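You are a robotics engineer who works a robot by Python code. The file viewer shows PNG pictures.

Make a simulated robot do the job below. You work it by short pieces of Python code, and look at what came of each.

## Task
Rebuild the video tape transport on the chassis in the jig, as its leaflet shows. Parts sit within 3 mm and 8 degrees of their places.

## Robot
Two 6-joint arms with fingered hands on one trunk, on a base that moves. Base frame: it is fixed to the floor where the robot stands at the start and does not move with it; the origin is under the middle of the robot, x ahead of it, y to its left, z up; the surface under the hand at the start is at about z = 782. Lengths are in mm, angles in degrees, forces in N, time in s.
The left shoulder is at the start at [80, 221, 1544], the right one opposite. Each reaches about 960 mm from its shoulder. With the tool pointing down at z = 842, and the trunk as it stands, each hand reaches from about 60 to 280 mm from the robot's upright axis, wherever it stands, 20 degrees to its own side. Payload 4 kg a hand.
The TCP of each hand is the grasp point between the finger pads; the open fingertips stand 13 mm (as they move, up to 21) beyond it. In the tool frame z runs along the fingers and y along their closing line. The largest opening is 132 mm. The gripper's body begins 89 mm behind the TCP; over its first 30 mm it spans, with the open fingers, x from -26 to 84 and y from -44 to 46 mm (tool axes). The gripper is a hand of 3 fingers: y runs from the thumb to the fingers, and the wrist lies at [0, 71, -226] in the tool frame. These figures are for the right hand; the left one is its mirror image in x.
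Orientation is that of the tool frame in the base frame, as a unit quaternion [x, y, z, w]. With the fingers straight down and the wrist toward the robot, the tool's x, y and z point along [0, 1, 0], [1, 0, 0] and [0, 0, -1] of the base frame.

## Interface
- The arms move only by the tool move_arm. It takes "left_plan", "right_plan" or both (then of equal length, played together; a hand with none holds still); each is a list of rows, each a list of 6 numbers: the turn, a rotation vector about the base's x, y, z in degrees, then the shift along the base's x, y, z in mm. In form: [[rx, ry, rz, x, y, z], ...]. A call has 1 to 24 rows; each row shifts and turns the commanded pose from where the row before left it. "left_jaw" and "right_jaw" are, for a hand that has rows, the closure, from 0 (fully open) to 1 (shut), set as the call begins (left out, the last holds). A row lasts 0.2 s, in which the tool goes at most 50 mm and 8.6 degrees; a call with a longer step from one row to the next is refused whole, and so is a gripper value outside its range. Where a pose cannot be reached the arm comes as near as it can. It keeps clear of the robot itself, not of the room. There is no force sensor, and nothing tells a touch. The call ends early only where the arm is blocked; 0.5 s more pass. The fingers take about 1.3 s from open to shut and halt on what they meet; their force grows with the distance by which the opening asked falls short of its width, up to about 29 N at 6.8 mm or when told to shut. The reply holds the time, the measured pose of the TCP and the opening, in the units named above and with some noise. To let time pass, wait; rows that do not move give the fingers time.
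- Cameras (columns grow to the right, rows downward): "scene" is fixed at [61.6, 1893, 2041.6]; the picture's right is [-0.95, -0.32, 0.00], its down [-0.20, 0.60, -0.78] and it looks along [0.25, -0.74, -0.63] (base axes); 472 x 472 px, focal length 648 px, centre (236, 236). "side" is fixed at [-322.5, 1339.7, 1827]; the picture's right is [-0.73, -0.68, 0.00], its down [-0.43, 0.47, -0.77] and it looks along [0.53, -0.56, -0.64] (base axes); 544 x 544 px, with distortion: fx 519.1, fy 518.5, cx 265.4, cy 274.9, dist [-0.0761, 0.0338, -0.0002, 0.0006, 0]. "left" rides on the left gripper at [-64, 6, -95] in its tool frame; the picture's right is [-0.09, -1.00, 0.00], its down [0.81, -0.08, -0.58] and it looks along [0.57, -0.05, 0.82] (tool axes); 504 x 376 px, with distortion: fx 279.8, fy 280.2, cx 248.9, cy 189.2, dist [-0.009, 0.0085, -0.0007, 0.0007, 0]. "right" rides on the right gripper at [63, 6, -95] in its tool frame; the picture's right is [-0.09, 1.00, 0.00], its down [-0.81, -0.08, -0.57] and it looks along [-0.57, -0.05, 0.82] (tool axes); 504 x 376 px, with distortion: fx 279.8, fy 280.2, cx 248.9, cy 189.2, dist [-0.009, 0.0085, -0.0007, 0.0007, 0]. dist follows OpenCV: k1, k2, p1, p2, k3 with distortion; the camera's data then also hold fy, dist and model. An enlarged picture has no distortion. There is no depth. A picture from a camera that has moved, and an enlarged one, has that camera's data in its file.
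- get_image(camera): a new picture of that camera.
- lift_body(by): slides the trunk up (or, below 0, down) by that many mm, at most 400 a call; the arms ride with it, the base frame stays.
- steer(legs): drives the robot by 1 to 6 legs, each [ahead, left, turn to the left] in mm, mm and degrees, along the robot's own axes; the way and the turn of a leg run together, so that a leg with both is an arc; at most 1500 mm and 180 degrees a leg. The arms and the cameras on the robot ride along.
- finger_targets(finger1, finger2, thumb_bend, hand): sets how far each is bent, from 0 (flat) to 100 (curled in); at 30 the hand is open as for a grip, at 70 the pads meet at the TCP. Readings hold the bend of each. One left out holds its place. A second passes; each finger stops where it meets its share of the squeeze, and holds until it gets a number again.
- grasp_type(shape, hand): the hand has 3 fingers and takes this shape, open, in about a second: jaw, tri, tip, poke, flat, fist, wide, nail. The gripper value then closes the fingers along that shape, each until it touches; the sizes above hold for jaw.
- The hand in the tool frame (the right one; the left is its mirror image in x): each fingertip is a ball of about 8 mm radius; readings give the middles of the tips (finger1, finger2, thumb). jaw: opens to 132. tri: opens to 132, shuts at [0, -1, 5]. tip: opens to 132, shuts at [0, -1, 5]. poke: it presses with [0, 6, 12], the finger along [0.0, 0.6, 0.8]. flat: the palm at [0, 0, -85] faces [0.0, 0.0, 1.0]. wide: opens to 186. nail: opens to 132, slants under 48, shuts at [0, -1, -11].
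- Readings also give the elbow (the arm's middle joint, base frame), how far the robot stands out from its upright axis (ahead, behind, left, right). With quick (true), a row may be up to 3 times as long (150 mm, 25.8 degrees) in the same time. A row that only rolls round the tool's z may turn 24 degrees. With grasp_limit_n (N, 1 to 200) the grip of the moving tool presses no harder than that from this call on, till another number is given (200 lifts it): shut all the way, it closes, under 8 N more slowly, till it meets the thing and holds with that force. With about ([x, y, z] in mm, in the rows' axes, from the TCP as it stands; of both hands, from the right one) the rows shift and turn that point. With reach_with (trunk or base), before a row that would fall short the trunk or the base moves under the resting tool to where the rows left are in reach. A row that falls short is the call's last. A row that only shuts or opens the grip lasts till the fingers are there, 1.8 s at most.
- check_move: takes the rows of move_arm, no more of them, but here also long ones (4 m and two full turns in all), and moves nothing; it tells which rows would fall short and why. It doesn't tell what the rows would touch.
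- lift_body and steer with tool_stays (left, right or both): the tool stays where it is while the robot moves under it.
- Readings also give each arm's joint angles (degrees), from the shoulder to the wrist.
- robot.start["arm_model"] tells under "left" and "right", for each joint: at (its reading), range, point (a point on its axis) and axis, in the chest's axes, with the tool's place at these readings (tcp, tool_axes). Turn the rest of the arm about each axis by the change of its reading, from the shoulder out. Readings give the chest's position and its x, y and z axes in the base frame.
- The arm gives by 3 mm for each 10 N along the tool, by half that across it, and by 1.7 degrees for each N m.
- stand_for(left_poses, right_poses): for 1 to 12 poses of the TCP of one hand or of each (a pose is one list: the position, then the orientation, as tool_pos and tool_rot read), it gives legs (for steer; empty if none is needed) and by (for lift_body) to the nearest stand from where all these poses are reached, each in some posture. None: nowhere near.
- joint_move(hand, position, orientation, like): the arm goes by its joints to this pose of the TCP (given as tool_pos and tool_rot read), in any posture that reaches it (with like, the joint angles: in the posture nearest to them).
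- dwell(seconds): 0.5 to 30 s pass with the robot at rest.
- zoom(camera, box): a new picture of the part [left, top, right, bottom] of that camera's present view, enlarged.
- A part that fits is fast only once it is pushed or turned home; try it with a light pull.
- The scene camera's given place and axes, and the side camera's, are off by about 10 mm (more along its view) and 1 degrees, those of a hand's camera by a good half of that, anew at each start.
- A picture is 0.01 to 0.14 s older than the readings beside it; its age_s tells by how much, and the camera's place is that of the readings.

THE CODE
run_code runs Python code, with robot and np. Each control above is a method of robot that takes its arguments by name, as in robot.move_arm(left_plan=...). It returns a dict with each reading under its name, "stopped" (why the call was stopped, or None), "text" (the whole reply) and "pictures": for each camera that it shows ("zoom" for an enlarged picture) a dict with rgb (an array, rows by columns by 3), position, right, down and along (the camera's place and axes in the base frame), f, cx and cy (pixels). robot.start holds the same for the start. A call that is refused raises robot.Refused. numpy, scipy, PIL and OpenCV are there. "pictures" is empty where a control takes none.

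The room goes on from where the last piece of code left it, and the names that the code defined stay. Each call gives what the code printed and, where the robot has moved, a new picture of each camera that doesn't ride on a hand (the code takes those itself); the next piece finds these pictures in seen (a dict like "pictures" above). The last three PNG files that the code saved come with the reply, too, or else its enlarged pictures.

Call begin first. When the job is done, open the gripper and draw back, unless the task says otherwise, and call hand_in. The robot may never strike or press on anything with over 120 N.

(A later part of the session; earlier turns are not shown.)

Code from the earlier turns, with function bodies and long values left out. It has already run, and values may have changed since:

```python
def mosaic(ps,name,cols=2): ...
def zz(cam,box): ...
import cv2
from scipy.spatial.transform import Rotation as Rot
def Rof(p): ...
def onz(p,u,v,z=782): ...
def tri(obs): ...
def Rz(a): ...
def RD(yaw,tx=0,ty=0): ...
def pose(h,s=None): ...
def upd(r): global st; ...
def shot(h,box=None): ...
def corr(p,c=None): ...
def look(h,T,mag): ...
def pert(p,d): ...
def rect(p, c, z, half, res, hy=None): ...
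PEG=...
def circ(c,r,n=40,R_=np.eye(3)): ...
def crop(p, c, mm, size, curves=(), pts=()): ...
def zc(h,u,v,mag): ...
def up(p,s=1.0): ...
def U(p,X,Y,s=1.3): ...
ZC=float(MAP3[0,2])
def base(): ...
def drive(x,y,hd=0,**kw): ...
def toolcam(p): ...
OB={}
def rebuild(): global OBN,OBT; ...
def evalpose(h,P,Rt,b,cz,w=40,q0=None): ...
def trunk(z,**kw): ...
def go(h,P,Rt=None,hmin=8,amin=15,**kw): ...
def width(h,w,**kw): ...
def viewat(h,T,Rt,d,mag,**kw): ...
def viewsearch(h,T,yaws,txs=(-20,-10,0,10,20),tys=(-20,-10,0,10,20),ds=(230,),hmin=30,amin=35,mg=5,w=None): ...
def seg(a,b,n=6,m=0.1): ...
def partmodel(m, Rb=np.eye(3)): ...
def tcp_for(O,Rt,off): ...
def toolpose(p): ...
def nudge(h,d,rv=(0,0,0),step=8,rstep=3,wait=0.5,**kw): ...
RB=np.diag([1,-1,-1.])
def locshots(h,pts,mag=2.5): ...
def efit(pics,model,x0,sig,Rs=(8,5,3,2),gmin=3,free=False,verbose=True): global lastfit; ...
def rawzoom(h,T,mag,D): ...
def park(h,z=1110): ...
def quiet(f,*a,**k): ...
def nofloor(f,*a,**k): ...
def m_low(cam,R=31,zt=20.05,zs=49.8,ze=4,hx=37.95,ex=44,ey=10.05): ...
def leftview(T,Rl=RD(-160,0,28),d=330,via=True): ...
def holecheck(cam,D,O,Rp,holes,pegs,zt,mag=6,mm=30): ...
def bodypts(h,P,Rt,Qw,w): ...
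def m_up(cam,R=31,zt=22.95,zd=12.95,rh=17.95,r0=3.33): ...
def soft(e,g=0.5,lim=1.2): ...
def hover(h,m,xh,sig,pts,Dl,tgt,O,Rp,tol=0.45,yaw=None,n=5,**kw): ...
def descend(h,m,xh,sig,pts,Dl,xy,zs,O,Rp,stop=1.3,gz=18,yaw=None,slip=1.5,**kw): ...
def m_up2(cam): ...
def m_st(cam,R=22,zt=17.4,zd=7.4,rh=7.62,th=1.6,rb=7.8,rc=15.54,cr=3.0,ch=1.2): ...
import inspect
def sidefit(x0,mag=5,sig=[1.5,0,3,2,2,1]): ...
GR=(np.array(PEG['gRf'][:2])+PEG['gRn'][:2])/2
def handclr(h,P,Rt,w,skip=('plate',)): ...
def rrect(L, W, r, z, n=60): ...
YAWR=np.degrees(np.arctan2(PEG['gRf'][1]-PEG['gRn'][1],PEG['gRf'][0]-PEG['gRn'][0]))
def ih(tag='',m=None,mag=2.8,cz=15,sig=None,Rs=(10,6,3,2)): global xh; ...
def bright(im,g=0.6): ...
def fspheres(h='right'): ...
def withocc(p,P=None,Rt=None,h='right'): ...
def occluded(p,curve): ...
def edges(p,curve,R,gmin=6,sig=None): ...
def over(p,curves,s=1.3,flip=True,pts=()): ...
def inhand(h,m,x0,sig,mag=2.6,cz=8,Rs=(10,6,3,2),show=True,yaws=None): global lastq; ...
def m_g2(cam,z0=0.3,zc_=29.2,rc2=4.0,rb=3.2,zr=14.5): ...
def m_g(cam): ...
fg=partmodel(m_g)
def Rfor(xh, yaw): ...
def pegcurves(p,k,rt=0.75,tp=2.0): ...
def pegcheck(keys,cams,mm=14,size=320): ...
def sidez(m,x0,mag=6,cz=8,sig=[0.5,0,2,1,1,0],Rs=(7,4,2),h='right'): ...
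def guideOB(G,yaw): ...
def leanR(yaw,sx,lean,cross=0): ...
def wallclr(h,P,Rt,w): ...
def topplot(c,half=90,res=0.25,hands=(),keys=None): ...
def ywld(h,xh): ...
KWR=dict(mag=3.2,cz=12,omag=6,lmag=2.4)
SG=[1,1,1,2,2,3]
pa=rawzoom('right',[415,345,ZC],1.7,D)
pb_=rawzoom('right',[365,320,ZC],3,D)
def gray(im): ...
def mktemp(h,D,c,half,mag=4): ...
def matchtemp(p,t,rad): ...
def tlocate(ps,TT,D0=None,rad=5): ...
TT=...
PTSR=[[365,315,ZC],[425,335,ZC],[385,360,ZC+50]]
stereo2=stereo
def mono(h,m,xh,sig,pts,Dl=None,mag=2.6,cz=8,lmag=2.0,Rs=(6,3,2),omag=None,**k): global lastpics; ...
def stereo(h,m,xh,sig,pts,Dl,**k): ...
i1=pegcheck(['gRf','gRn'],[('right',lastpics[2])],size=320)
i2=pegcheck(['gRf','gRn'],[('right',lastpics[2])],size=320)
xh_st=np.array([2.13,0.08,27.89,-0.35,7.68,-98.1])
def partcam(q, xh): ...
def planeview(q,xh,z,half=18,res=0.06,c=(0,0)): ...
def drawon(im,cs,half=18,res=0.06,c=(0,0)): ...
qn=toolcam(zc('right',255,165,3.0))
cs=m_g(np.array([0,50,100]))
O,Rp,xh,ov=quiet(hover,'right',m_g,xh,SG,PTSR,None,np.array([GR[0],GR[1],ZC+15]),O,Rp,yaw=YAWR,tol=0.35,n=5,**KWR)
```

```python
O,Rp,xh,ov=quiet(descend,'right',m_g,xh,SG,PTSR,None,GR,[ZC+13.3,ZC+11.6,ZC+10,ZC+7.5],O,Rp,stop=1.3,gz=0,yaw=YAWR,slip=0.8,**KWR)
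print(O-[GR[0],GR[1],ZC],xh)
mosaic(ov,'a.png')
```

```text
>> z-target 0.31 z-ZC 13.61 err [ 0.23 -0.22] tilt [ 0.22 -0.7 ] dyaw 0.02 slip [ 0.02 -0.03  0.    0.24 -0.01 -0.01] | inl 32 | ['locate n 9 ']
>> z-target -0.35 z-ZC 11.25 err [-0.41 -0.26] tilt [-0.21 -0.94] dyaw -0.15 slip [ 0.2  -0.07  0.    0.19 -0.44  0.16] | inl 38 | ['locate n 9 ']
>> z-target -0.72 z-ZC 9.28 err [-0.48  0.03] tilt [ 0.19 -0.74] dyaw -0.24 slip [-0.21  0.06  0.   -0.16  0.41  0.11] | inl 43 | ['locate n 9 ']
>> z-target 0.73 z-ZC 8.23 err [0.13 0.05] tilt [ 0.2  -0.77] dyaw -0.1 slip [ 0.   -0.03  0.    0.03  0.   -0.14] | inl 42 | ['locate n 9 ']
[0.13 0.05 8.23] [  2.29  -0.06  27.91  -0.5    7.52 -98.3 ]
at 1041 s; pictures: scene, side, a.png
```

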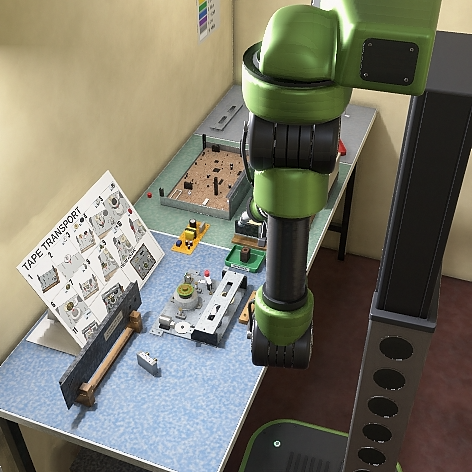

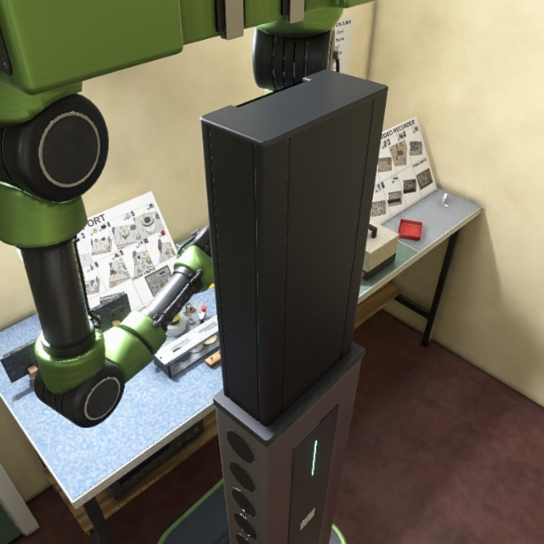

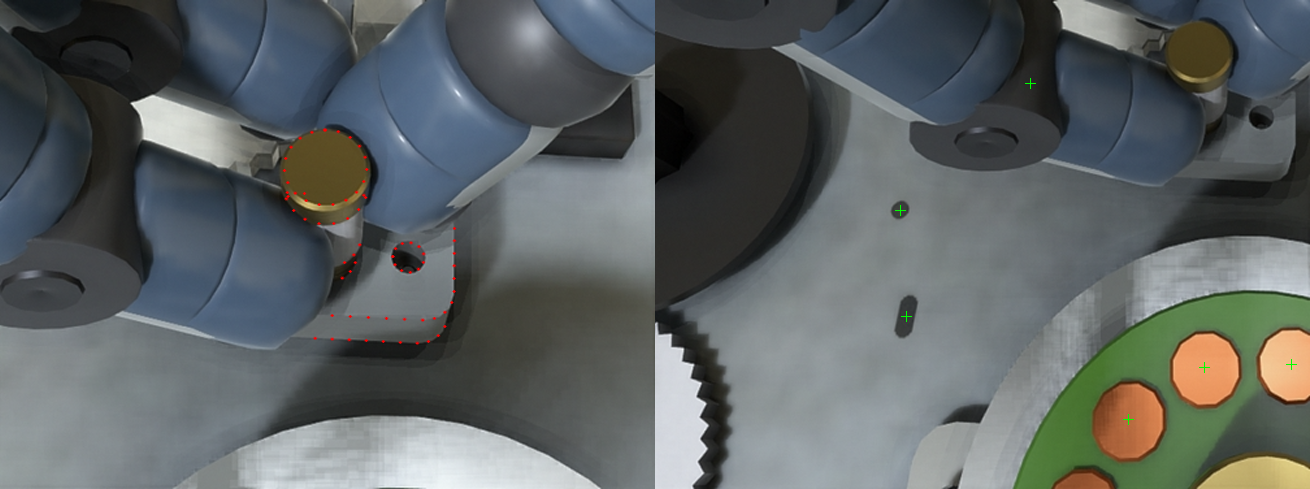

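```python
O,Rp,xh,ov=quiet(descend,'right',m_g,xh,SG,PTSR,None,GR,[ZC+5.5,ZC+3,ZC+1.0,ZC-0.6],O,Rp,stop=1.3,gz=0,yaw=YAWR,slip=0.9,**KWR)
print(O-[GR[0],GR[1],ZC],xh)
mosaic(ov+[up(shot('right'),1.3),up(look('left',[GR[0],GR[1],ZC+40],6),1.3)],'a.png')
```

```text
>> z-target -0.33 z-ZC 5.17 err [-0.27 -0.18] tilt [ 0.02 -0.92] dyaw -0.15 slip [ 0.09 -0.04  0.    0.14 -0.21  0.04] | inl 47 | ['locate n 9 ']
>> z-target 0.05 z-ZC 3.05 err [ 0.26 -0.16] tilt [ 0.08 -1.07] dyaw -0.18 slip [ 0.   -0.07  0.    0.14  0.04  0.02] | inl 43 | ['locate n 9 ']
>> z-target -0.21 z-ZC 0.79 err [-0.11 -0.26] tilt [-0. -1.] dyaw 0.5 slip [-0.05  0.07  0.   -0.13  0.01 -0.17] | inl 43 | ['locate n 9 ']
>> z-target 0.29 z-ZC -0.31 err [0.29 0.5 ] tilt [ 0.02 -0.01] dyaw 0.19 slip [-0.12  0.43  0.   -1.03  0.16 -0.14] | inl 39 | ['locate n 9 ']
[ 0.29  0.5  -0.31] [  2.22   0.33  27.91  -1.39   7.53 -98.56]
at 1045 s; pictures: scene, side, a.png
```

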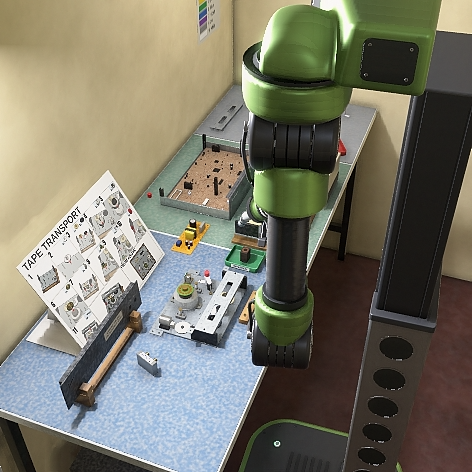

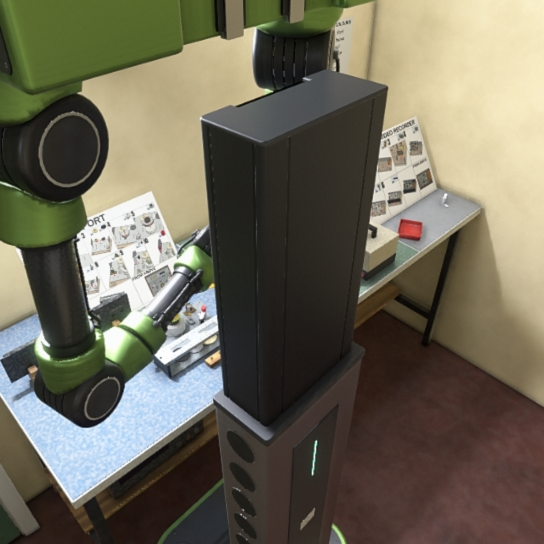

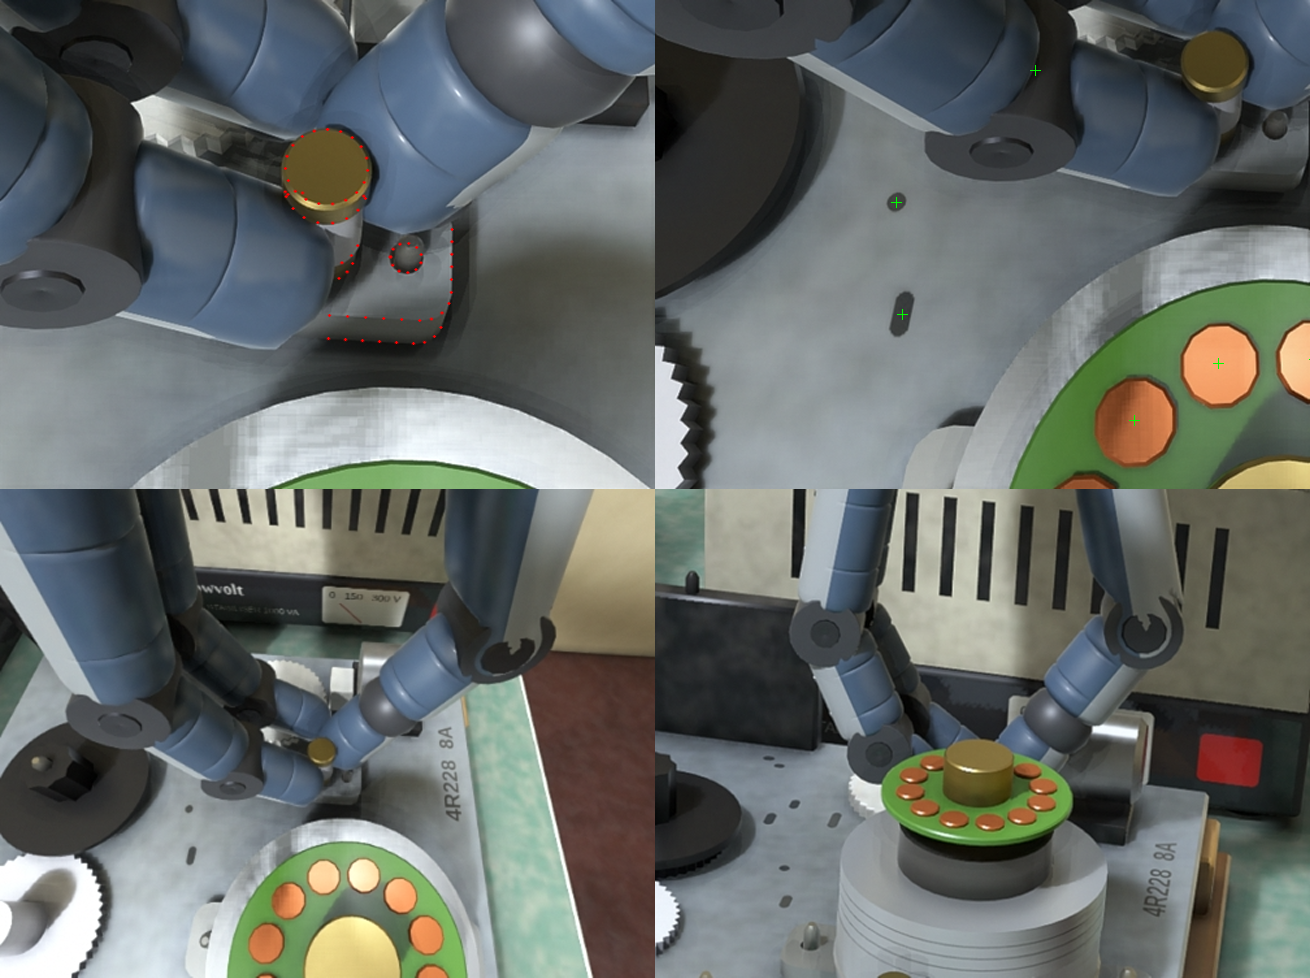

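```python
nudge('right',[0,0,-0.8],step=1.5); nudge('right',[0,0,1.0],step=1.5)
width('right',12,grasp_limit_n=200); upd(robot.dwell(seconds=0.7)); o1=ih('open',mag=3.0,Rs=(9,5,3,2))
nudge('right',[0,0,16],step=3); width('right',24); nudge('right',[0,0,30],step=8)
full,ps=locshots('right',PTSR,2.4); D,n=tlocate(ps,TT); p=rawzoom('right',[GR[0],GR[1],ZC+14],4,D)
x,_=efit([p],fg,np.r_[GR,ZC,0,0,YAWR],[0.7,0.7,2,2,2,2],Rs=(7,4,2),gmin=2); print(x[:3]-[GR[0],GR[1],ZC])
mosaic([o1,over(p,fg(x,p)),up(p,1.3),up(shot('right'),1.3)],'a.png')
```

```text
open [  2.56   0.42  27.31  -1.25   7.68 -99.87] 53 [391.5 313.8 843.8] [[12.1, 13.5, 5.1], [-12.4, 12.7, 4.8], [-0.3, -15.7, 3.5]] 12.6
locate n 9 [0, 1, 2, 3, 4, 7, 8, 9, 10] D [ 0.05  0.05 -0.18 -2.02  0.77 -0.04] rms 0.36 sd [0.04 0.03 0.1 ]
fit [390.18 321.36 817.01   0.14  -0.17  -4.33] inl 59 / 150 med 0.29 sd [0.04 0.09 0.3  0.09 0.1  0.19]
[0.33 0.59 0.4 ]
at 1053 s; pictures: scene, side, a.png
```

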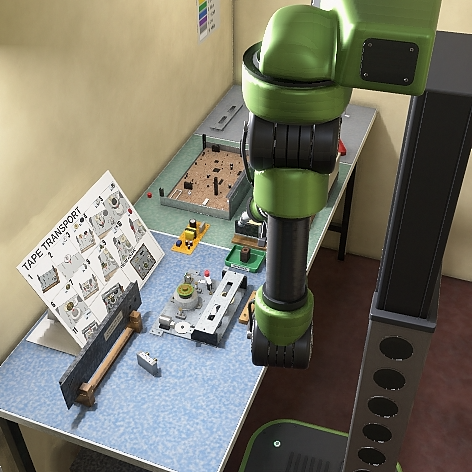

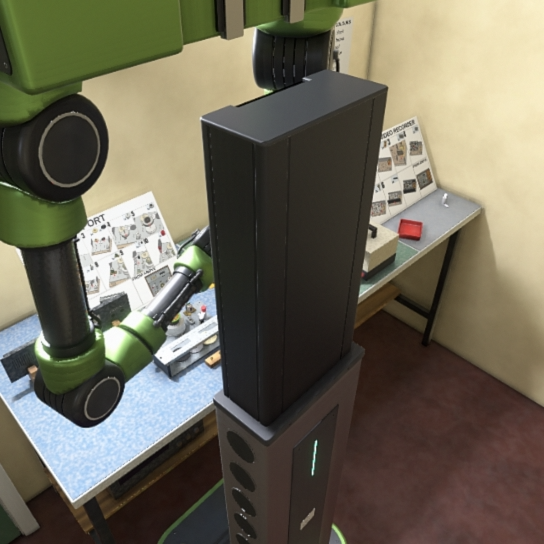

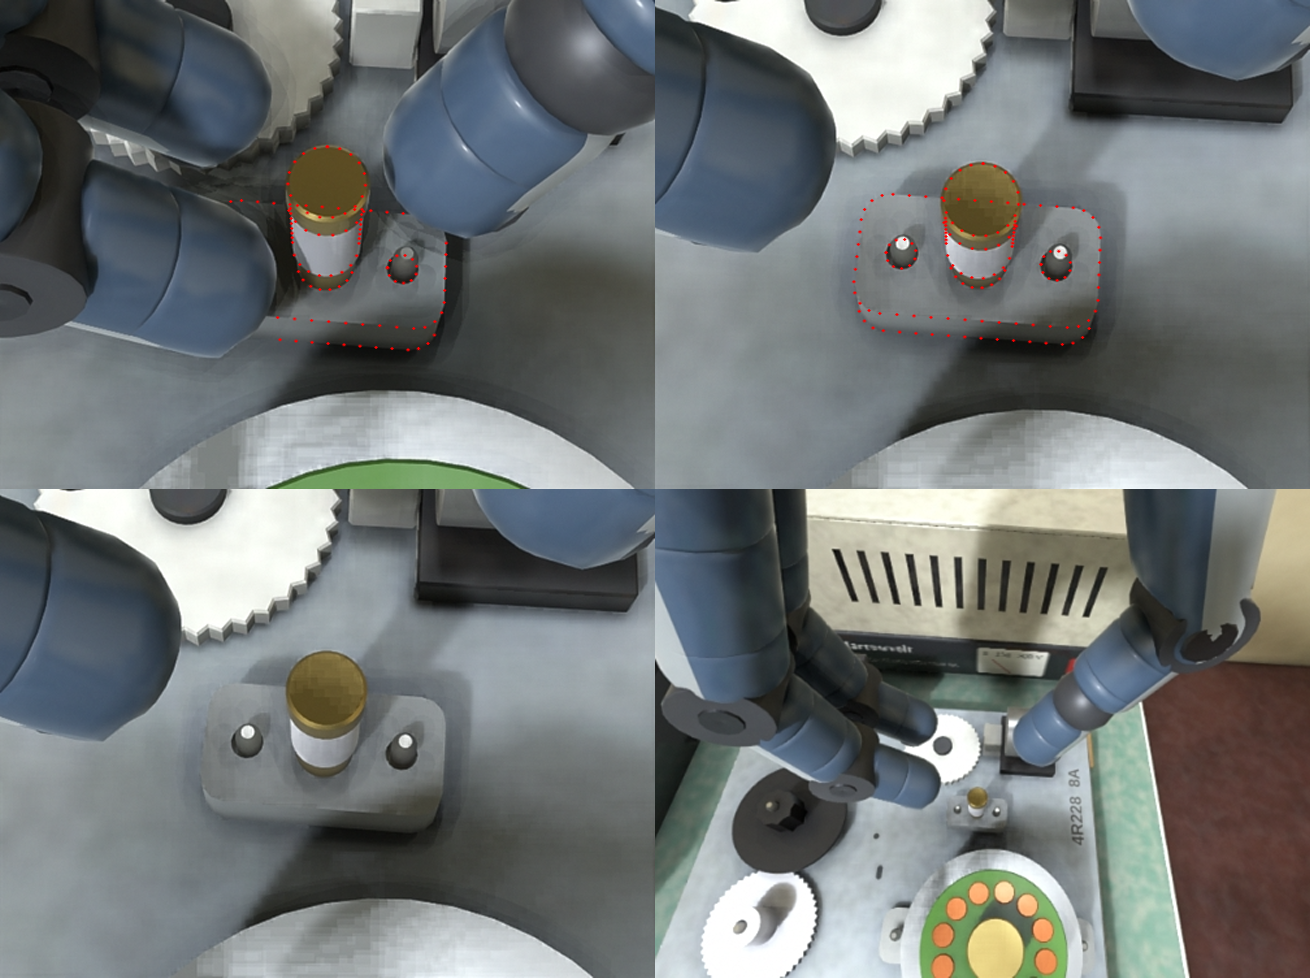

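```python
OB['guideR']=guideOB(GR,YAWR); rebuild()
print(go('left',[480,950,1110],RD(-140,0,22))); print(park('left'))
P,Rt=pose('right'); print(go('right',[P[0],P[1],925],Rt))
print(go('right',[410,400,950],RD(35),rstep=6)); print(go('right',[470,560,1000],RD(75),rstep=6)); print(go('right',[560,700,1045],RD(100)))
drive(-40,900); trunk(1547)
print(pose('right')[0],pose('left')[0])
drive(-50,130)
AH=np.array([381,-2,782.])
width('right',50)
for r in viewsearch('right',AH+[0,0,14],(90,110,130,150,170),txs=(-20,-10,0,10),tys=(-20,0,10),ds=(230,),hmin=25)[:70]: print(r)
```

```text
((208, 'panel'), (397, 'panel'), 11.4)
((215, 'panel'), (366, 'panel'), 9.0)
((27, 'stator'), (190, 'stab'), 8.3)
((48, 'stator'), (231, 'stab'), 8.8)
((71, 'stator'), (270, 'jig'), 16.4)
((150, 'jig'), (320, 'wall'), 8.7)
base [-38.5 897.4   0.2] [-41.8, 901.7, 1581.9]
chest [-37.4, 900.8, 1547.9]
[ 369.4  692.5 1008.6] [ 379.4 1200.9 1113.9]
base [-59.3 129.9  -0.6] [-58.4, 128.0, 1548.4]
(90, -20, -20, 230, 10, 56, (41, 'stab'), (177, 'stab'), 41.2)
(90, -20, 0, 230, 22, 38, (51, 'stab'), (203, 'stab'), 23.8)
(90, -20, 10, 230, 32, 30, (54, 'stab'), (190, 'leaf2'), 15.6)
(90, -10, 0, 230, 9, 35, (31, 'stab'), (180, 'stab'), 16.7)
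(90, -10, 10, 230, 14, 26, (35, 'stab'), (184, 'stab'), 9.8)
(110, -20, -20, 230, 30, 56, (35, 'redtray'), (201, 'stab'), 42.3)
(110, -20, 0, 230, 42, 38, (61, 'redtray'), (212, 'stab'), 31.9)
(110, -20, 10, 230, 52, 30, (67, 'stab'), (177, 'leaf2'), 22.9)
(110, -10, -20, 230, 24, 55, (45, 'redtray'), (181, 'stab'), 40.9)
(110, -10, 0, 230, 29, 35, (51, 'stab'), (193, 'stab'), 28.7)
(110, -10, 10, 230, 34, 26, (48, 'stab'), (187, 'stab'), 19.8)
(110, 0, -20, 230, 16, 55, (45, 'stab'), (164, 'stab'), 41.8)
(110, 0, 0, 230, 15, 35, (32, 'stab'), (162, 'stab'), 23.4)
(110, 0, 10, 230, 13, 25, (28, 'stab'), (157, 'stab'), 15.4)
(110, 10, -20, 230, 10, 56, (34, 'stab'), (150, 'stab'), 32.0)
(130, -20, -20, 230, 50, 56, (31, 'redtray'), (227, 'stab'), 44.1)
(130, -20, 0, 230, 62, 38, (59, 'redtray'), (199, 'leaf2'), 38.8)
(130, -20, 10, 230, 72, 30, (70, 'redtray'), (165, 'leaf2'), 30.4)
(130, -10, -20, 230, 44, 55, (39, 'redtray'), (206, 'stab'), 43.0)
(130, -10, 0, 230, 49, 35, (69, 'redtray'), (201, 'stab'), 40.6)
(130, -10, 10, 230, 54, 26, (63, 'stab'), (191, 'stab'), 30.5)
(130, 0, -20, 230, 36, 55, (46, 'redtray'), (187, 'stab'), 39.4)
(130, 0, 0, 230, 35, 35, (58, 'stab'), (180, 'stab'), 39.8)
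(130, 0, 10, 230, 33, 25, (47, 'stab'), (164, 'stab'), 29.0)
(130, 10, -20, 230, 30, 56, (52, 'redtray'), (172, 'stab'), 38.0)
(130, 10, 0, 230, 21, 37, (42, 'stab'), (158, 'stab'), 35.4)
(130, 10, 10, 230, 14, 28, (30, 'stab'), (138, 'stab'), 25.3)
(150, -20, -20, 230, 70, 56, (31, 'redtray'), (208, 'leaf2'), 14.7)
(150, -20, 0, 230, 82, 38, (59, 'redtray'), (176, 'leaf2'), 25.8)
(150, -20, 10, 230, 92, 30, (53, 'leaf2'), (155, 'leaf2'), 27.8)
(150, -10, -20, 230, 64, 55, (38, 'redtray'), (230, 'redtray'), 17.3)
(150, -10, 0, 230, 69, 35, (69, 'redtray'), (209, 'stab'), 33.9)
(150, -10, 10, 230, 74, 26, (78, 'leaf2'), (195, 'stab'), 36.1)
(150, 0, -20, 230, 56, 55, (44, 'redtray'), (214, 'stab'), 24.5)
(150, 0, 0, 230, 55, 35, (77, 'redtray'), (191, 'stab'), 45.6)
(150, 0, 10, 230, 53, 25, (68, 'stab'), (175, 'stab'), 43.7)
(150, 10, -20, 230, 50, 56, (43, 'redtray'), (200, 'stab'), 38.3)
(150, 10, 0, 230, 41, 37, (73, 'stab'), (172, 'stab'), 45.1)
(150, 10, 10, 230, 34, 28, (56, 'stab'), (157, 'stab'), 43.7)
(170, -20, 0, 230, 102, 38, (32, 'leaf2'), (153, 'leaf2'), 5.2)
(170, -20, 10, 230, 112, 30, (31, 'leaf2'), (149, 'leaf2'), 9.5)
(170, -10, 0, 230, 89, 35, (58, 'leaf2'), (203, 'leaf2'), 8.7)
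(170, -10, 10, 230, 94, 26, (59, 'leaf2'), (199, 'stab'), 15.4)
(170, 0, 0, 230, 75, 35, (76, 'redtray'), (205, 'stab'), 15.2)
(170, 0, 10, 230, 73, 25, (86, 'leaf2'), (189, 'stab'), 25.1)
(170, 10, 0, 230, 61, 37, (69, 'redtray'), (190, 'stab'), 28.8)
(170, 10, 10, 230, 54, 28, (83, 'stab'), (174, 'stab'), 40.6)
at 1073 s; pictures: scene, side
```

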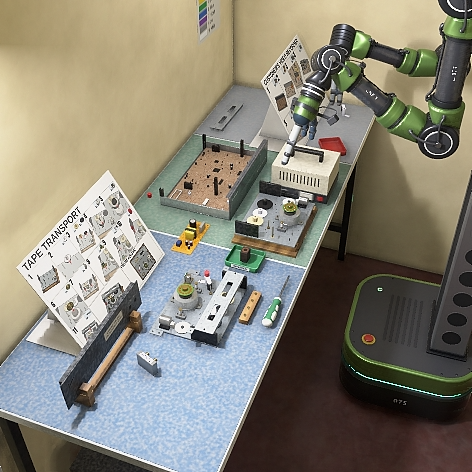

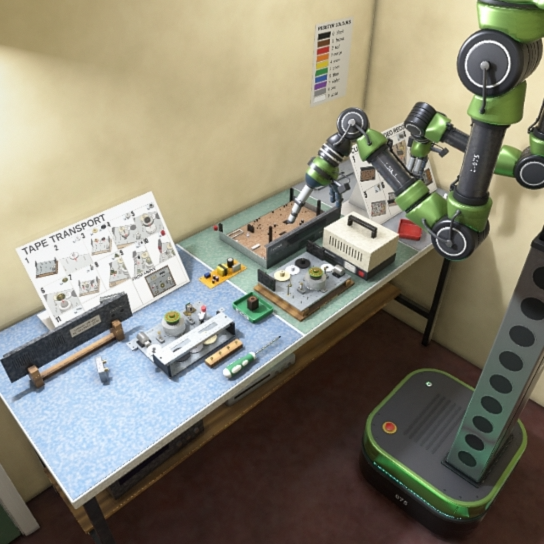

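```python
print(go('right',[340,-80,980],RD(120,-8,0)))
ah=[];fulls=[]
for Rt in (RD(110,-10,0),RD(130,0,-15),RD(150,0,0),RD(168,-8,8)):
    fulls.append(viewat('right',AH+[0,0,14],Rt,230,1.0)); ah.append(corr(look('right',AH+[0,0,14],4)))
mosaic([up(p,1.3) for p in ah],'a.png')
mosaic([up(p,1.3) for p in fulls[::2]],'b.png')
```

```text
((132, 'stab'), (274, 'leaf2'), 11.3)
((51, 'stab'), (193, 'stab'), 25.5)
((52, 'stab'), (183, 'stab'), 31.8)
((56, 'redtray'), (183, 'stab'), 43.2)
((66, 'leaf2'), (195, 'stab'), 17.9)
at 1082 s; pictures: scene, side, a.png, b.png
```

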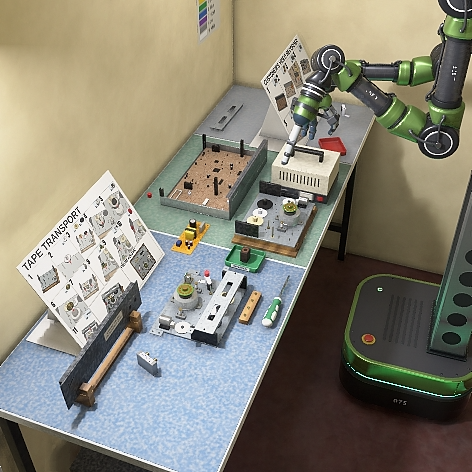

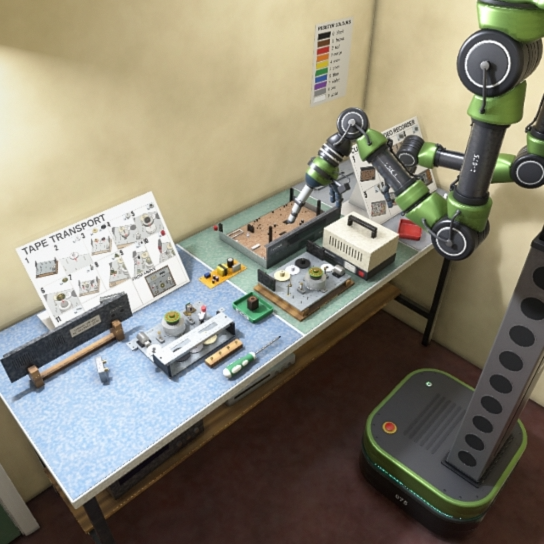

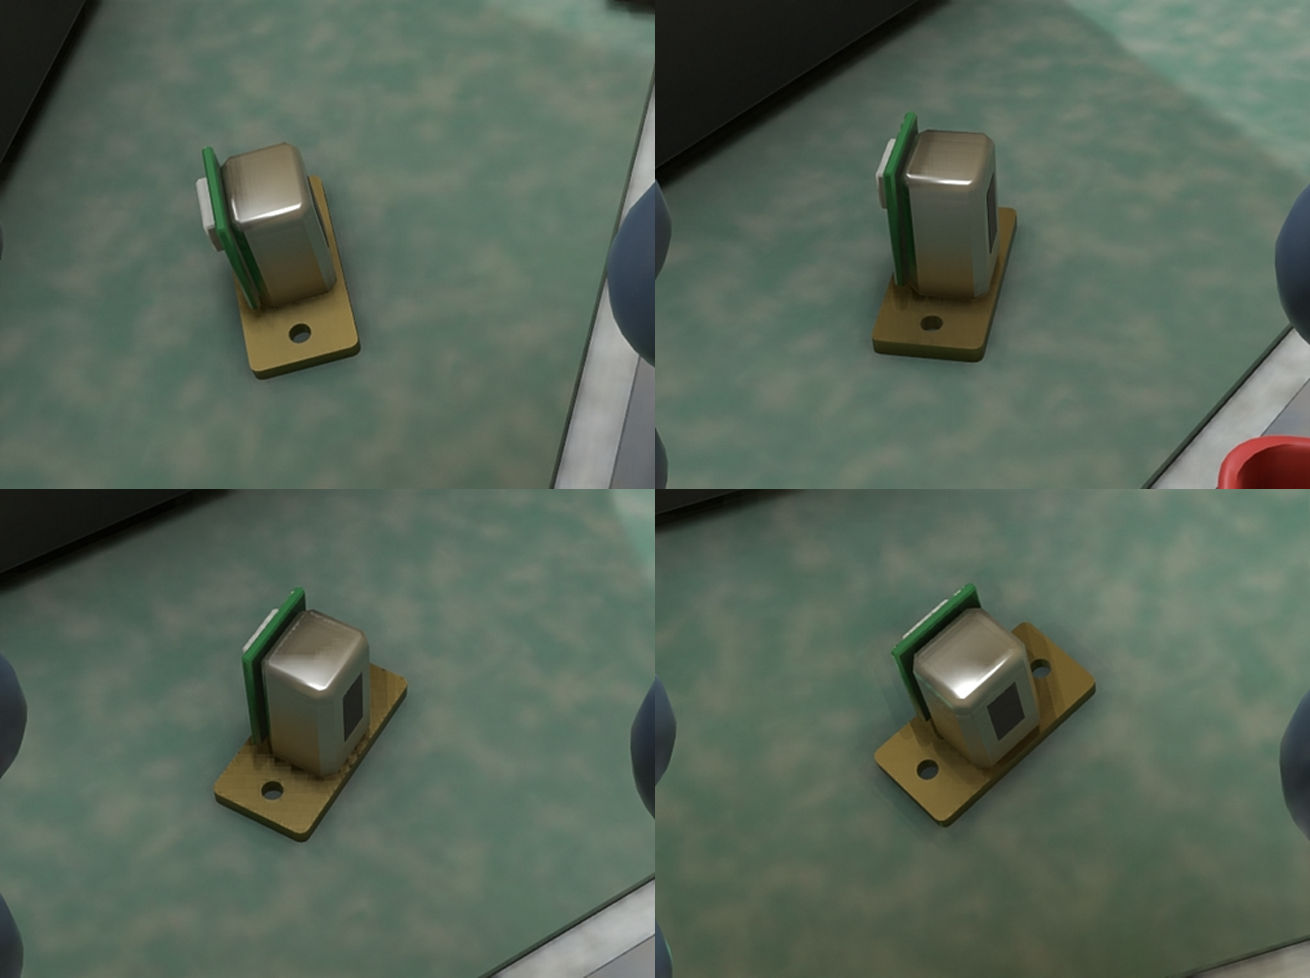

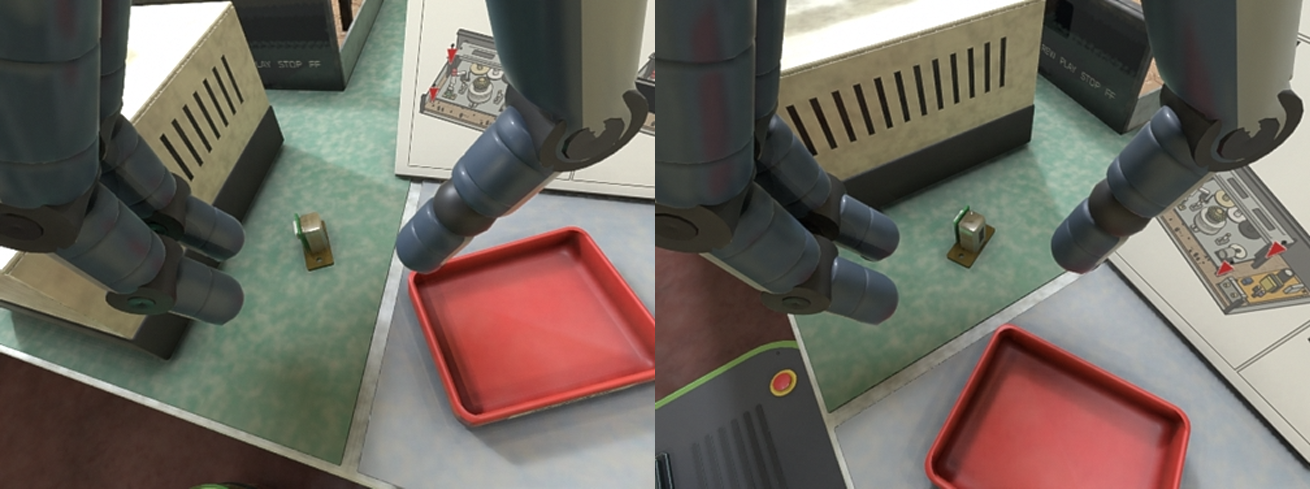

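```python
hn,r=tri([U(ah[0],300,333),U(ah[1],931,323),U(ah[2],272,790),U(ah[3],927,770)]); print('near hole',hn,r)
hf=onz(*U(ah[3],1041,668),hn[2]); print('far hole',hf,np.linalg.norm(hf-hn))
az=np.degrees(np.arctan2(*(hf-hn)[1::-1])); c=(hn+hf)/2; print(c,az)
Ra=Rz(az-90); loc=lambda X:np.round(Ra.T@(X-np.r_[c[:2],hn[2]-3]),1)
for nm,ob in (('board far top',[(0,208,149),(1,910,114),(2,299,589),(3,969,586)]),('board near top',[(0,222,228),(1,889,170),(2,247,655),(3,897,652)]),('top centre',[(0,263,180),(1,949,157),(2,314,650),(3,968,652)]),('conn near top',[(0,210,231),(1,880,178),(2,247,645)]),('conn far top',[(0,201,181),(1,891,140),(2,275,611)]),('win ctr',[(1,993,214),(2,353,706),(3,1006,710)]),('plate c1',[(0,359,347),(1,981,349),(2,303,835),(3,944,822)])):
    X,r=tri([U(ah[i],u,v) for i,u,v in ob]); print(nm,loc(X),np.round(r,1))
mosaic([crop(p,c+[0,0,10],52,640)[::-1,::-1] for p in ah],'a.png')
```

```text
near hole [370.88   1.24 784.66] [0.86 0.36 0.84 0.55]
far hole [394.31  11.79 784.66] 25.70078447416675
[382.59   6.51 784.66] 24.2302510461336
board far top [-6.2  7.9 28.8] [0.7 0.3 0.9 0.5]
board near top [-5.9 -7.5 28.8] [0.9 0.5 0.7 0.6]
top centre [ 1.3  0.5 26.5] [0.9 0.2 0.7 0.4]
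conn near top [-9.3 -2.4 23.1] [0.9 0.4 0.5]
conn far top [-9.1  5.5 24.7] [0.4 0.5 0.7]
win ctr [ 8.4  0.1 16.5] [0.3 0.6 0.3]
plate c1 [  8.8 -17.2   2.2] [0.9 0.6 0.7 0.3]
at 1082 s; pictures: a.png
```

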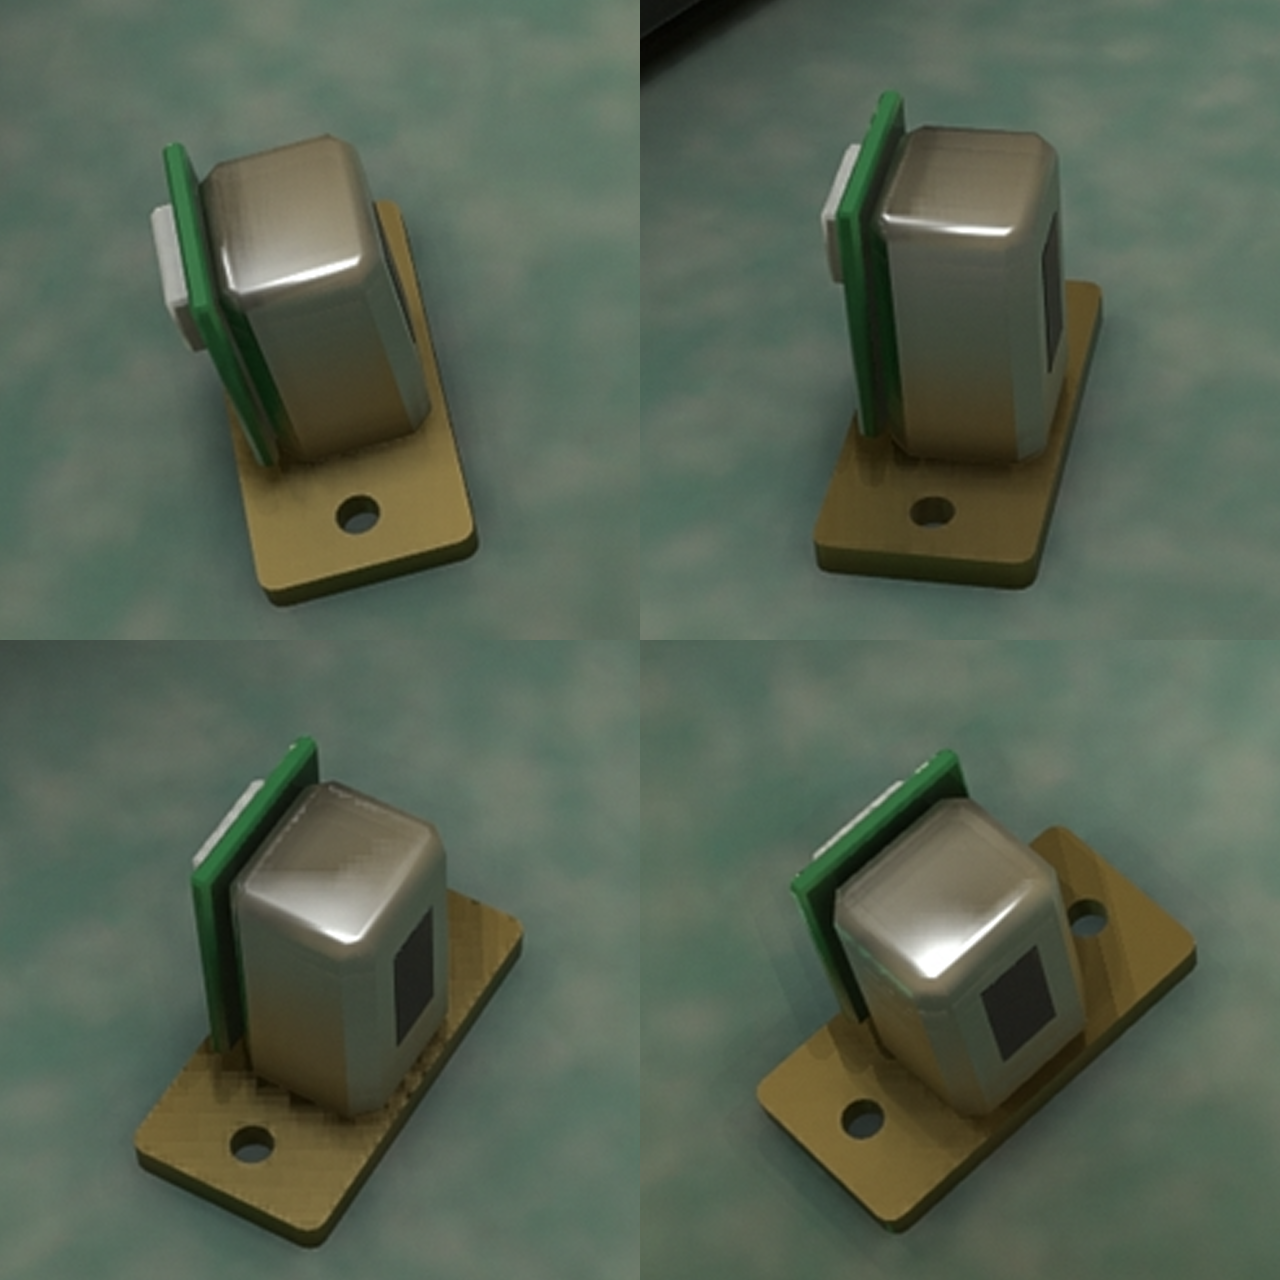

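```python
src=inspect.getsource(efit).replace("            ee=[edges(p,c,R,gmin)","            setsocc(p,model,x)\n            ee=[edges(p,c,R,gmin)")
exec(src)
def partmodel(m,Rb=np.eye(3)):
    def PR(x): return np.array(x[:3]),Rb@Rot.from_rotvec([x[3],x[4],0],degrees=True).as_matrix()@Rz(x[5])
    def f(x,p):
        O,Rp=PR(x); return [O+c@Rp.T for c in m(Rp.T@(p['position']-O),*x[6:])]
    f.PR=PR; f.m=m; return f
def setsocc(p,model,x):
    S=getattr(getattr(model,'m',None),'solids',None)
    if S is None: p.pop('socc',None); return
    p['socc']=(*model.PR(x),S); p.setdefault('occ',np.zeros((0,4)))
if 'occluded0' not in globals(): occluded0=occluded
def occluded(p,curve):
    o=occluded0(p,curve) if len(p['occ']) else np.zeros(len(curve),bool)
    if 'socc' in p:
        O,Rp,S=p['socc']; c=Rp.T@(p['position']-O); X=(np.array(curve)-O)@Rp; d=c-X; d/=np.linalg.norm(d,axis=1)[:,None]
        Q=X[:,None,:]+np.arange(0.5,45,0.4)[None,:,None]*d[:,None,:]
        for s in S:
            if s[0]=='b': ins=np.all((Q>np.array(s[1])+0.15)&(Q<np.array(s[2])-0.15),2)
            else: ins=(np.hypot(Q[...,0]-s[1][0],Q[...,1]-s[1][1])<s[2]-0.15)&(Q[...,2]>s[3]+0.15)&(Q[...,2]<s[4]-0.15)
            o=o|ins.any(1)
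    return o
def m_ah(cam,Wp=17.2,Lp=36,tp=3,xb=-6.8,tb=1.4,yb=8,zb=29,xw=8.2,yw=3.4,w0=12,w1=21,px=0,hp=13,rh=1.7):
    top,N=rrect(Wp,Lp,1.8,tp); top[:,0]+=px
    cs=[seg([px+s*Wp/2,-Lp/2+2,tp],[px+s*Wp/2,Lp/2-2,tp],16,0) for s in(-1,1)]+[seg([px-Wp/2+2,s*Lp/2,tp],[px+Wp/2-2,s*Lp/2,tp],9,0) for s in(-1,1)]
    cs+=[seg([px+s*Wp/2,-Lp/2+2,0.1],[px+s*Wp/2,Lp/2-2,0.1],16,0) for s in(-1,1)]+[seg([px-Wp/2+2,s*Lp/2,0.1],[px+Wp/2-2,s*Lp/2,0.1],9,0) for s in(-1,1)]
    cs+=[circ([0,s*hp,tp],rh,14) for s in(-1,1)]
    cs+=[seg([x_,-yb,zb],[x_,yb,zb],10) for x_ in(xb,xb+tb)]+[seg([xb,s*yb,7],[xb,s*yb,zb],10) for s in(-1,1)]
    cs+=[seg([xw,s*yw,w0],[xw,s*yw,w1],6) for s in(-1,1)]+[seg([xw,-yw,z],[xw,yw,z],6) for z in(w0,w1)]
    return cs
m_ah.solids=[('b',[-8.6,-18,0],[8.6,18,3]),('b',[-5,-7,3],[8.1,7,26.5]),('b',[-6.8,-8,5],[-5.4,8,29]),('b',[-9.3,-4,18],[-6.8,4,24])]
fa=partmodel(m_ah)
x0=np.r_[c[:2],hn[2]-3,0,0,az-90,17.2,36,3,-6.8,1.4,8,29,8.2,3.4,12,21,0,13,1.7]
xa,ps=efit(ah,fa,x0,[1,1,1,0,0,2,1,1,0.7,1,0.4,0.7,1,0.7,0.5,1.5,1.5,0.5,0.3,0.3],Rs=(9,6,3,2),free=True,gmin=2)
mosaic([over(p,fa(xa,p)) for p in ps],'a.png')
for p,uv in ((ah[0],[(100,0),(0,187)]),(ah[1],[(940,0),(657,172)]),(ah[2],[(225,491),(0,577)])): print([np.round(onz(*U(p,*q),782),1) for q in uv])
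S=OB['stab']; S=S[(np.abs(S[:,0]-383)<4)&(S[:,1]<100)]; print(S.min(0),S.max(0)); print(np.unique(np.round(S[:,1:]/4)*4,axis=0).tolist())
```

```text
fit [382.5    6.61 781.84   0.     0.   -65.    17.97  35.96   2.92  -6.59   1.79   8.07  28.84   8.11   2.99   9.92  22.14   0.02  12.96   1.79] inl 414 / 768 med 0.09 sd [0.41 0.49 0.66 0.06 0.07 0.13]
[array([441.4,  63.9, 782. ]), array([394.5,  67.6, 782. ])]
[array([457.1,  64. , 782. ]), array([379.1,  71.7, 782. ])]
[array([402.8,  65. , 782. ]), array([357.2,  70.8, 782. ])]
[380.53  62.   782.  ] [386.84  97.64 892.  ]
[[60.0, 800.0], [60.0, 804.0], [60.0, 816.0], [64.0, 784.0], [64.0, 788.0], [64.0, 792.0], [64.0, 800.0], [64.0, 804.0], [64.0, 812.0], [64.0, 816.0], [64.0, 824.0], [64.0, 828.0], [64.0, 836.0], [64.0, 840.0], [64.0, 844.0], [64.0, 852.0], [64.0, 856.0], [64.0, 864.0], [64.0, 868.0], [64.0, 876.0], [64.0, 880.0], [64.0, 888.0], [64.0, 892.0], [68.0, 892.0], [76.0, 892.0], [80.0, 892.0], [84.0, 892.0], [92.0, 892.0], [96.0, 892.0]]
at 1082 s; pictures: a.png
```

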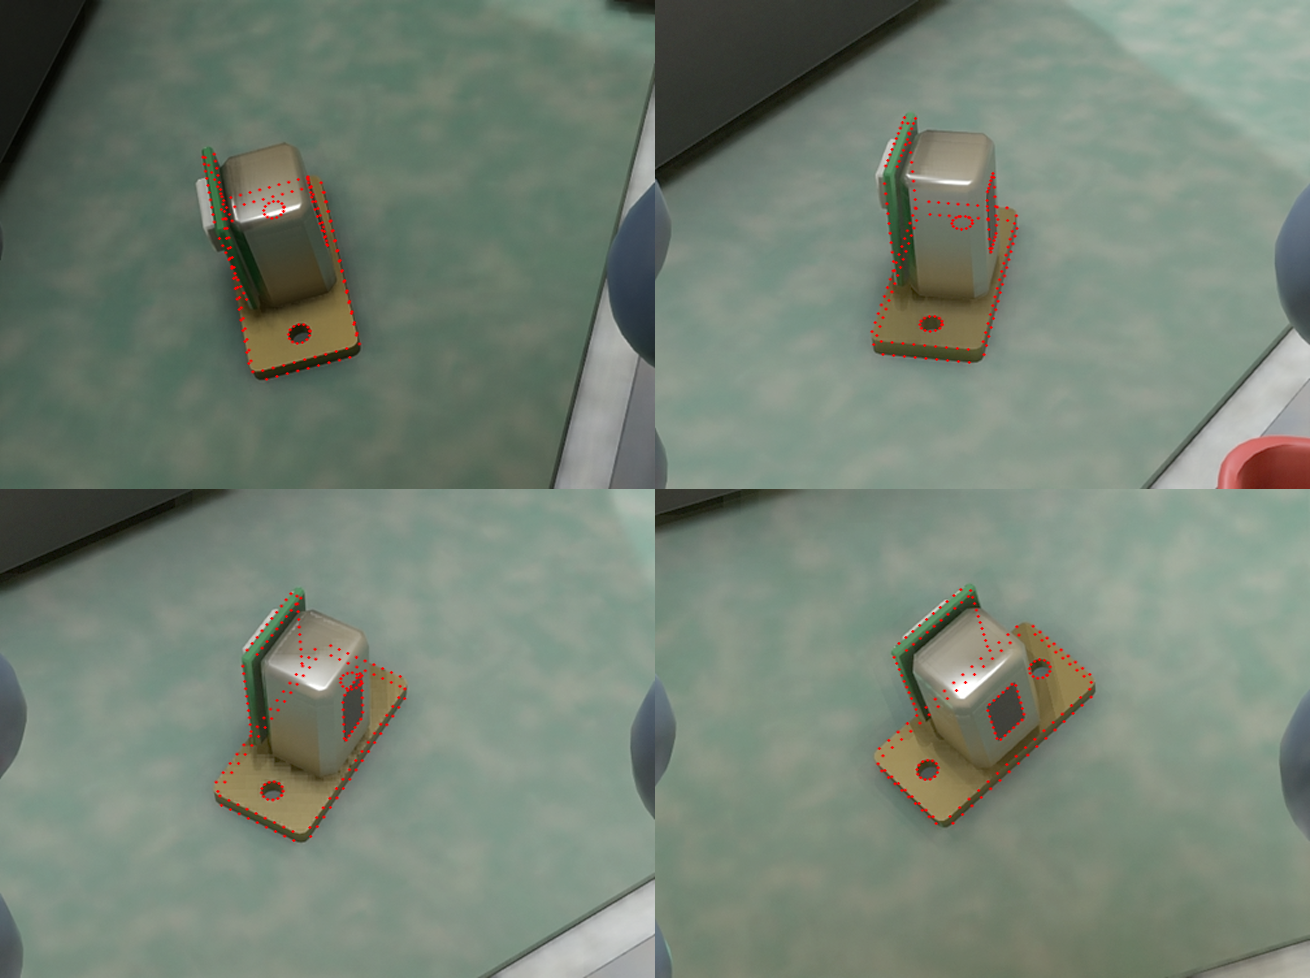

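```python
m_ah.__defaults__=(18,36,2.95,-6.6,1.8,8.05,28.85,8.1,3.0,9.95,22.1,0,12.98,1.79); fa=partmodel(m_ah); xa=xa[:6].copy()
HC=(np.array(PEG['headL'][:2])+PEG['headR'][:2])/2; YAWH=np.degrees(np.arctan2(PEG['headL'][1]-PEG['headR'][1],PEG['headL'][0]-PEG['headR'][0]))-90; print(HC,YAWH)
sk=('plate','p_headL','p_headR')
for tx in (0,-5,-8,-12):
  for ty in (0,-8):
    Rp_=RD(xa[5]+180,tx,ty); oc=np.array([1.2,0,18]); off=np.array([0,-0.7,4.5])
    P=tcp_for(xa[:3]+Rz(xa[5])@oc,Rp_,off); R2=Rz(YAWH-xa[5])@Rp_; P2=tcp_for(np.r_[HC,ZC]+Rz(YAWH)@oc,R2,off)
    r=evalpose('right',P,Rp_,base(),1548,22)
    print(tx,ty,'pick',handclr('right',P,Rp_,24)[:1],handclr('right',P,Rp_,13)[:1],r['mg'],r['arm'],'place',handclr('right',P2,R2,13,sk),handclr('right',P2,R2,22,sk))
```

```text
[361.92 450.72] -3.258605096885887
0 0 pick [(1.0, 'stab')] [(4.0, 'stab')] 39.1 (71, 'stab') place [(9.6, 'p_pinch'), (11.1, 'guideL')] [(7.9, 'p_pinch'), (9.1, 'p_pinch2')]
0 -8 pick [(4.3, 'stab')] [(7.2, 'stab')] 44.7 (78, 'stab') place [(9.4, 'guideL'), (12.1, 'p_pinch2')] [(8.6, 'guideL'), (9.1, 'p_pinch2')]
-5 0 pick [(4.9, 'stab')] [(7.7, 'stab')] 41.0 (85, 'stab') place [(6.2, 'p_pinch'), (10.7, 'guideL')] [(4.9, 'p_pinch'), (8.6, 'p_pinch2')]
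-5 -8 pick [(8.2, 'stab')] [(10.7, 'stab')] 46.9 (93, 'stab') place [(8.4, 'guideL'), (9.6, 'p_pinch')] [(7.9, 'guideL'), (8.5, 'p_pinch')]
-8 0 pick [(7.2, 'stab')] [(9.8, 'stab')] 42.1 (94, 'stab') place [(4.5, 'p_pinch'), (10.4, 'guideL')] [(3.3, 'p_pinch'), (7.9, 'p_pinch2')]
-8 -8 pick [(10.6, 'stab')] [(13.1, 'stab')] 48.1 (98, 'stab') place [(8.1, 'guideL'), (8.2, 'p_pinch')] [(7.3, 'p_pinch'), (7.7, 'guideL')]
-12 0 pick [(10.5, 'stab')] [(13.1, 'stab')] 43.3 (102, 'stab') place [(2.7, 'p_pinch'), (9.8, 'p_pinch2')] [(1.8, 'p_pinch'), (7.1, 'p_pinch2')]
-12 -8 pick [(13.8, 'stab')] [(16.5, 'stab')] 49.4 (105, 'stab') place [(6.9, 'p_pinch'), (7.7, 'guideL')] [(6.3, 'p_pinch'), (7.5, 'p_pinch2')]
at 1082 s; pictures: none, as the robot has not moved
```

```python
for a,b_ in (((224,56),(1003,39)),((243,103),(1003,87))): print(tri([U(fulls[0],*a),U(fulls[2],*b_)]))
width('right',23)
Rg=RD(xa[5]+180,-7,-6); oc=np.array([1.3,0,18.5]); off=np.array([0,-0.7,4.5])
G=xa[:3]+Rz(xa[5])@oc
print(go('right',tcp_for(G+[-10,-35,70],Rg,off),Rg))
print(go('right',tcp_for(G+[0,0,42],Rg,off),Rg,step=12))
mosaic([up(shot('right'),1.3),up(zz('scene',[280,90,370,180]),1.0)[::-1,::-1]],'a.png')
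```

```text
(array([451.06,  64.16, 875.01]), array([0.53, 0.53]))
(array([456.25,  68.96, 838.5 ]), array([0.09, 0.09]))
((50, 'stab'), (174, 'stab'), 26.6)
((10, 'stab'), (131, 'stab'), 38.2)
at 1087 s; pictures: scene, side, a.png
```

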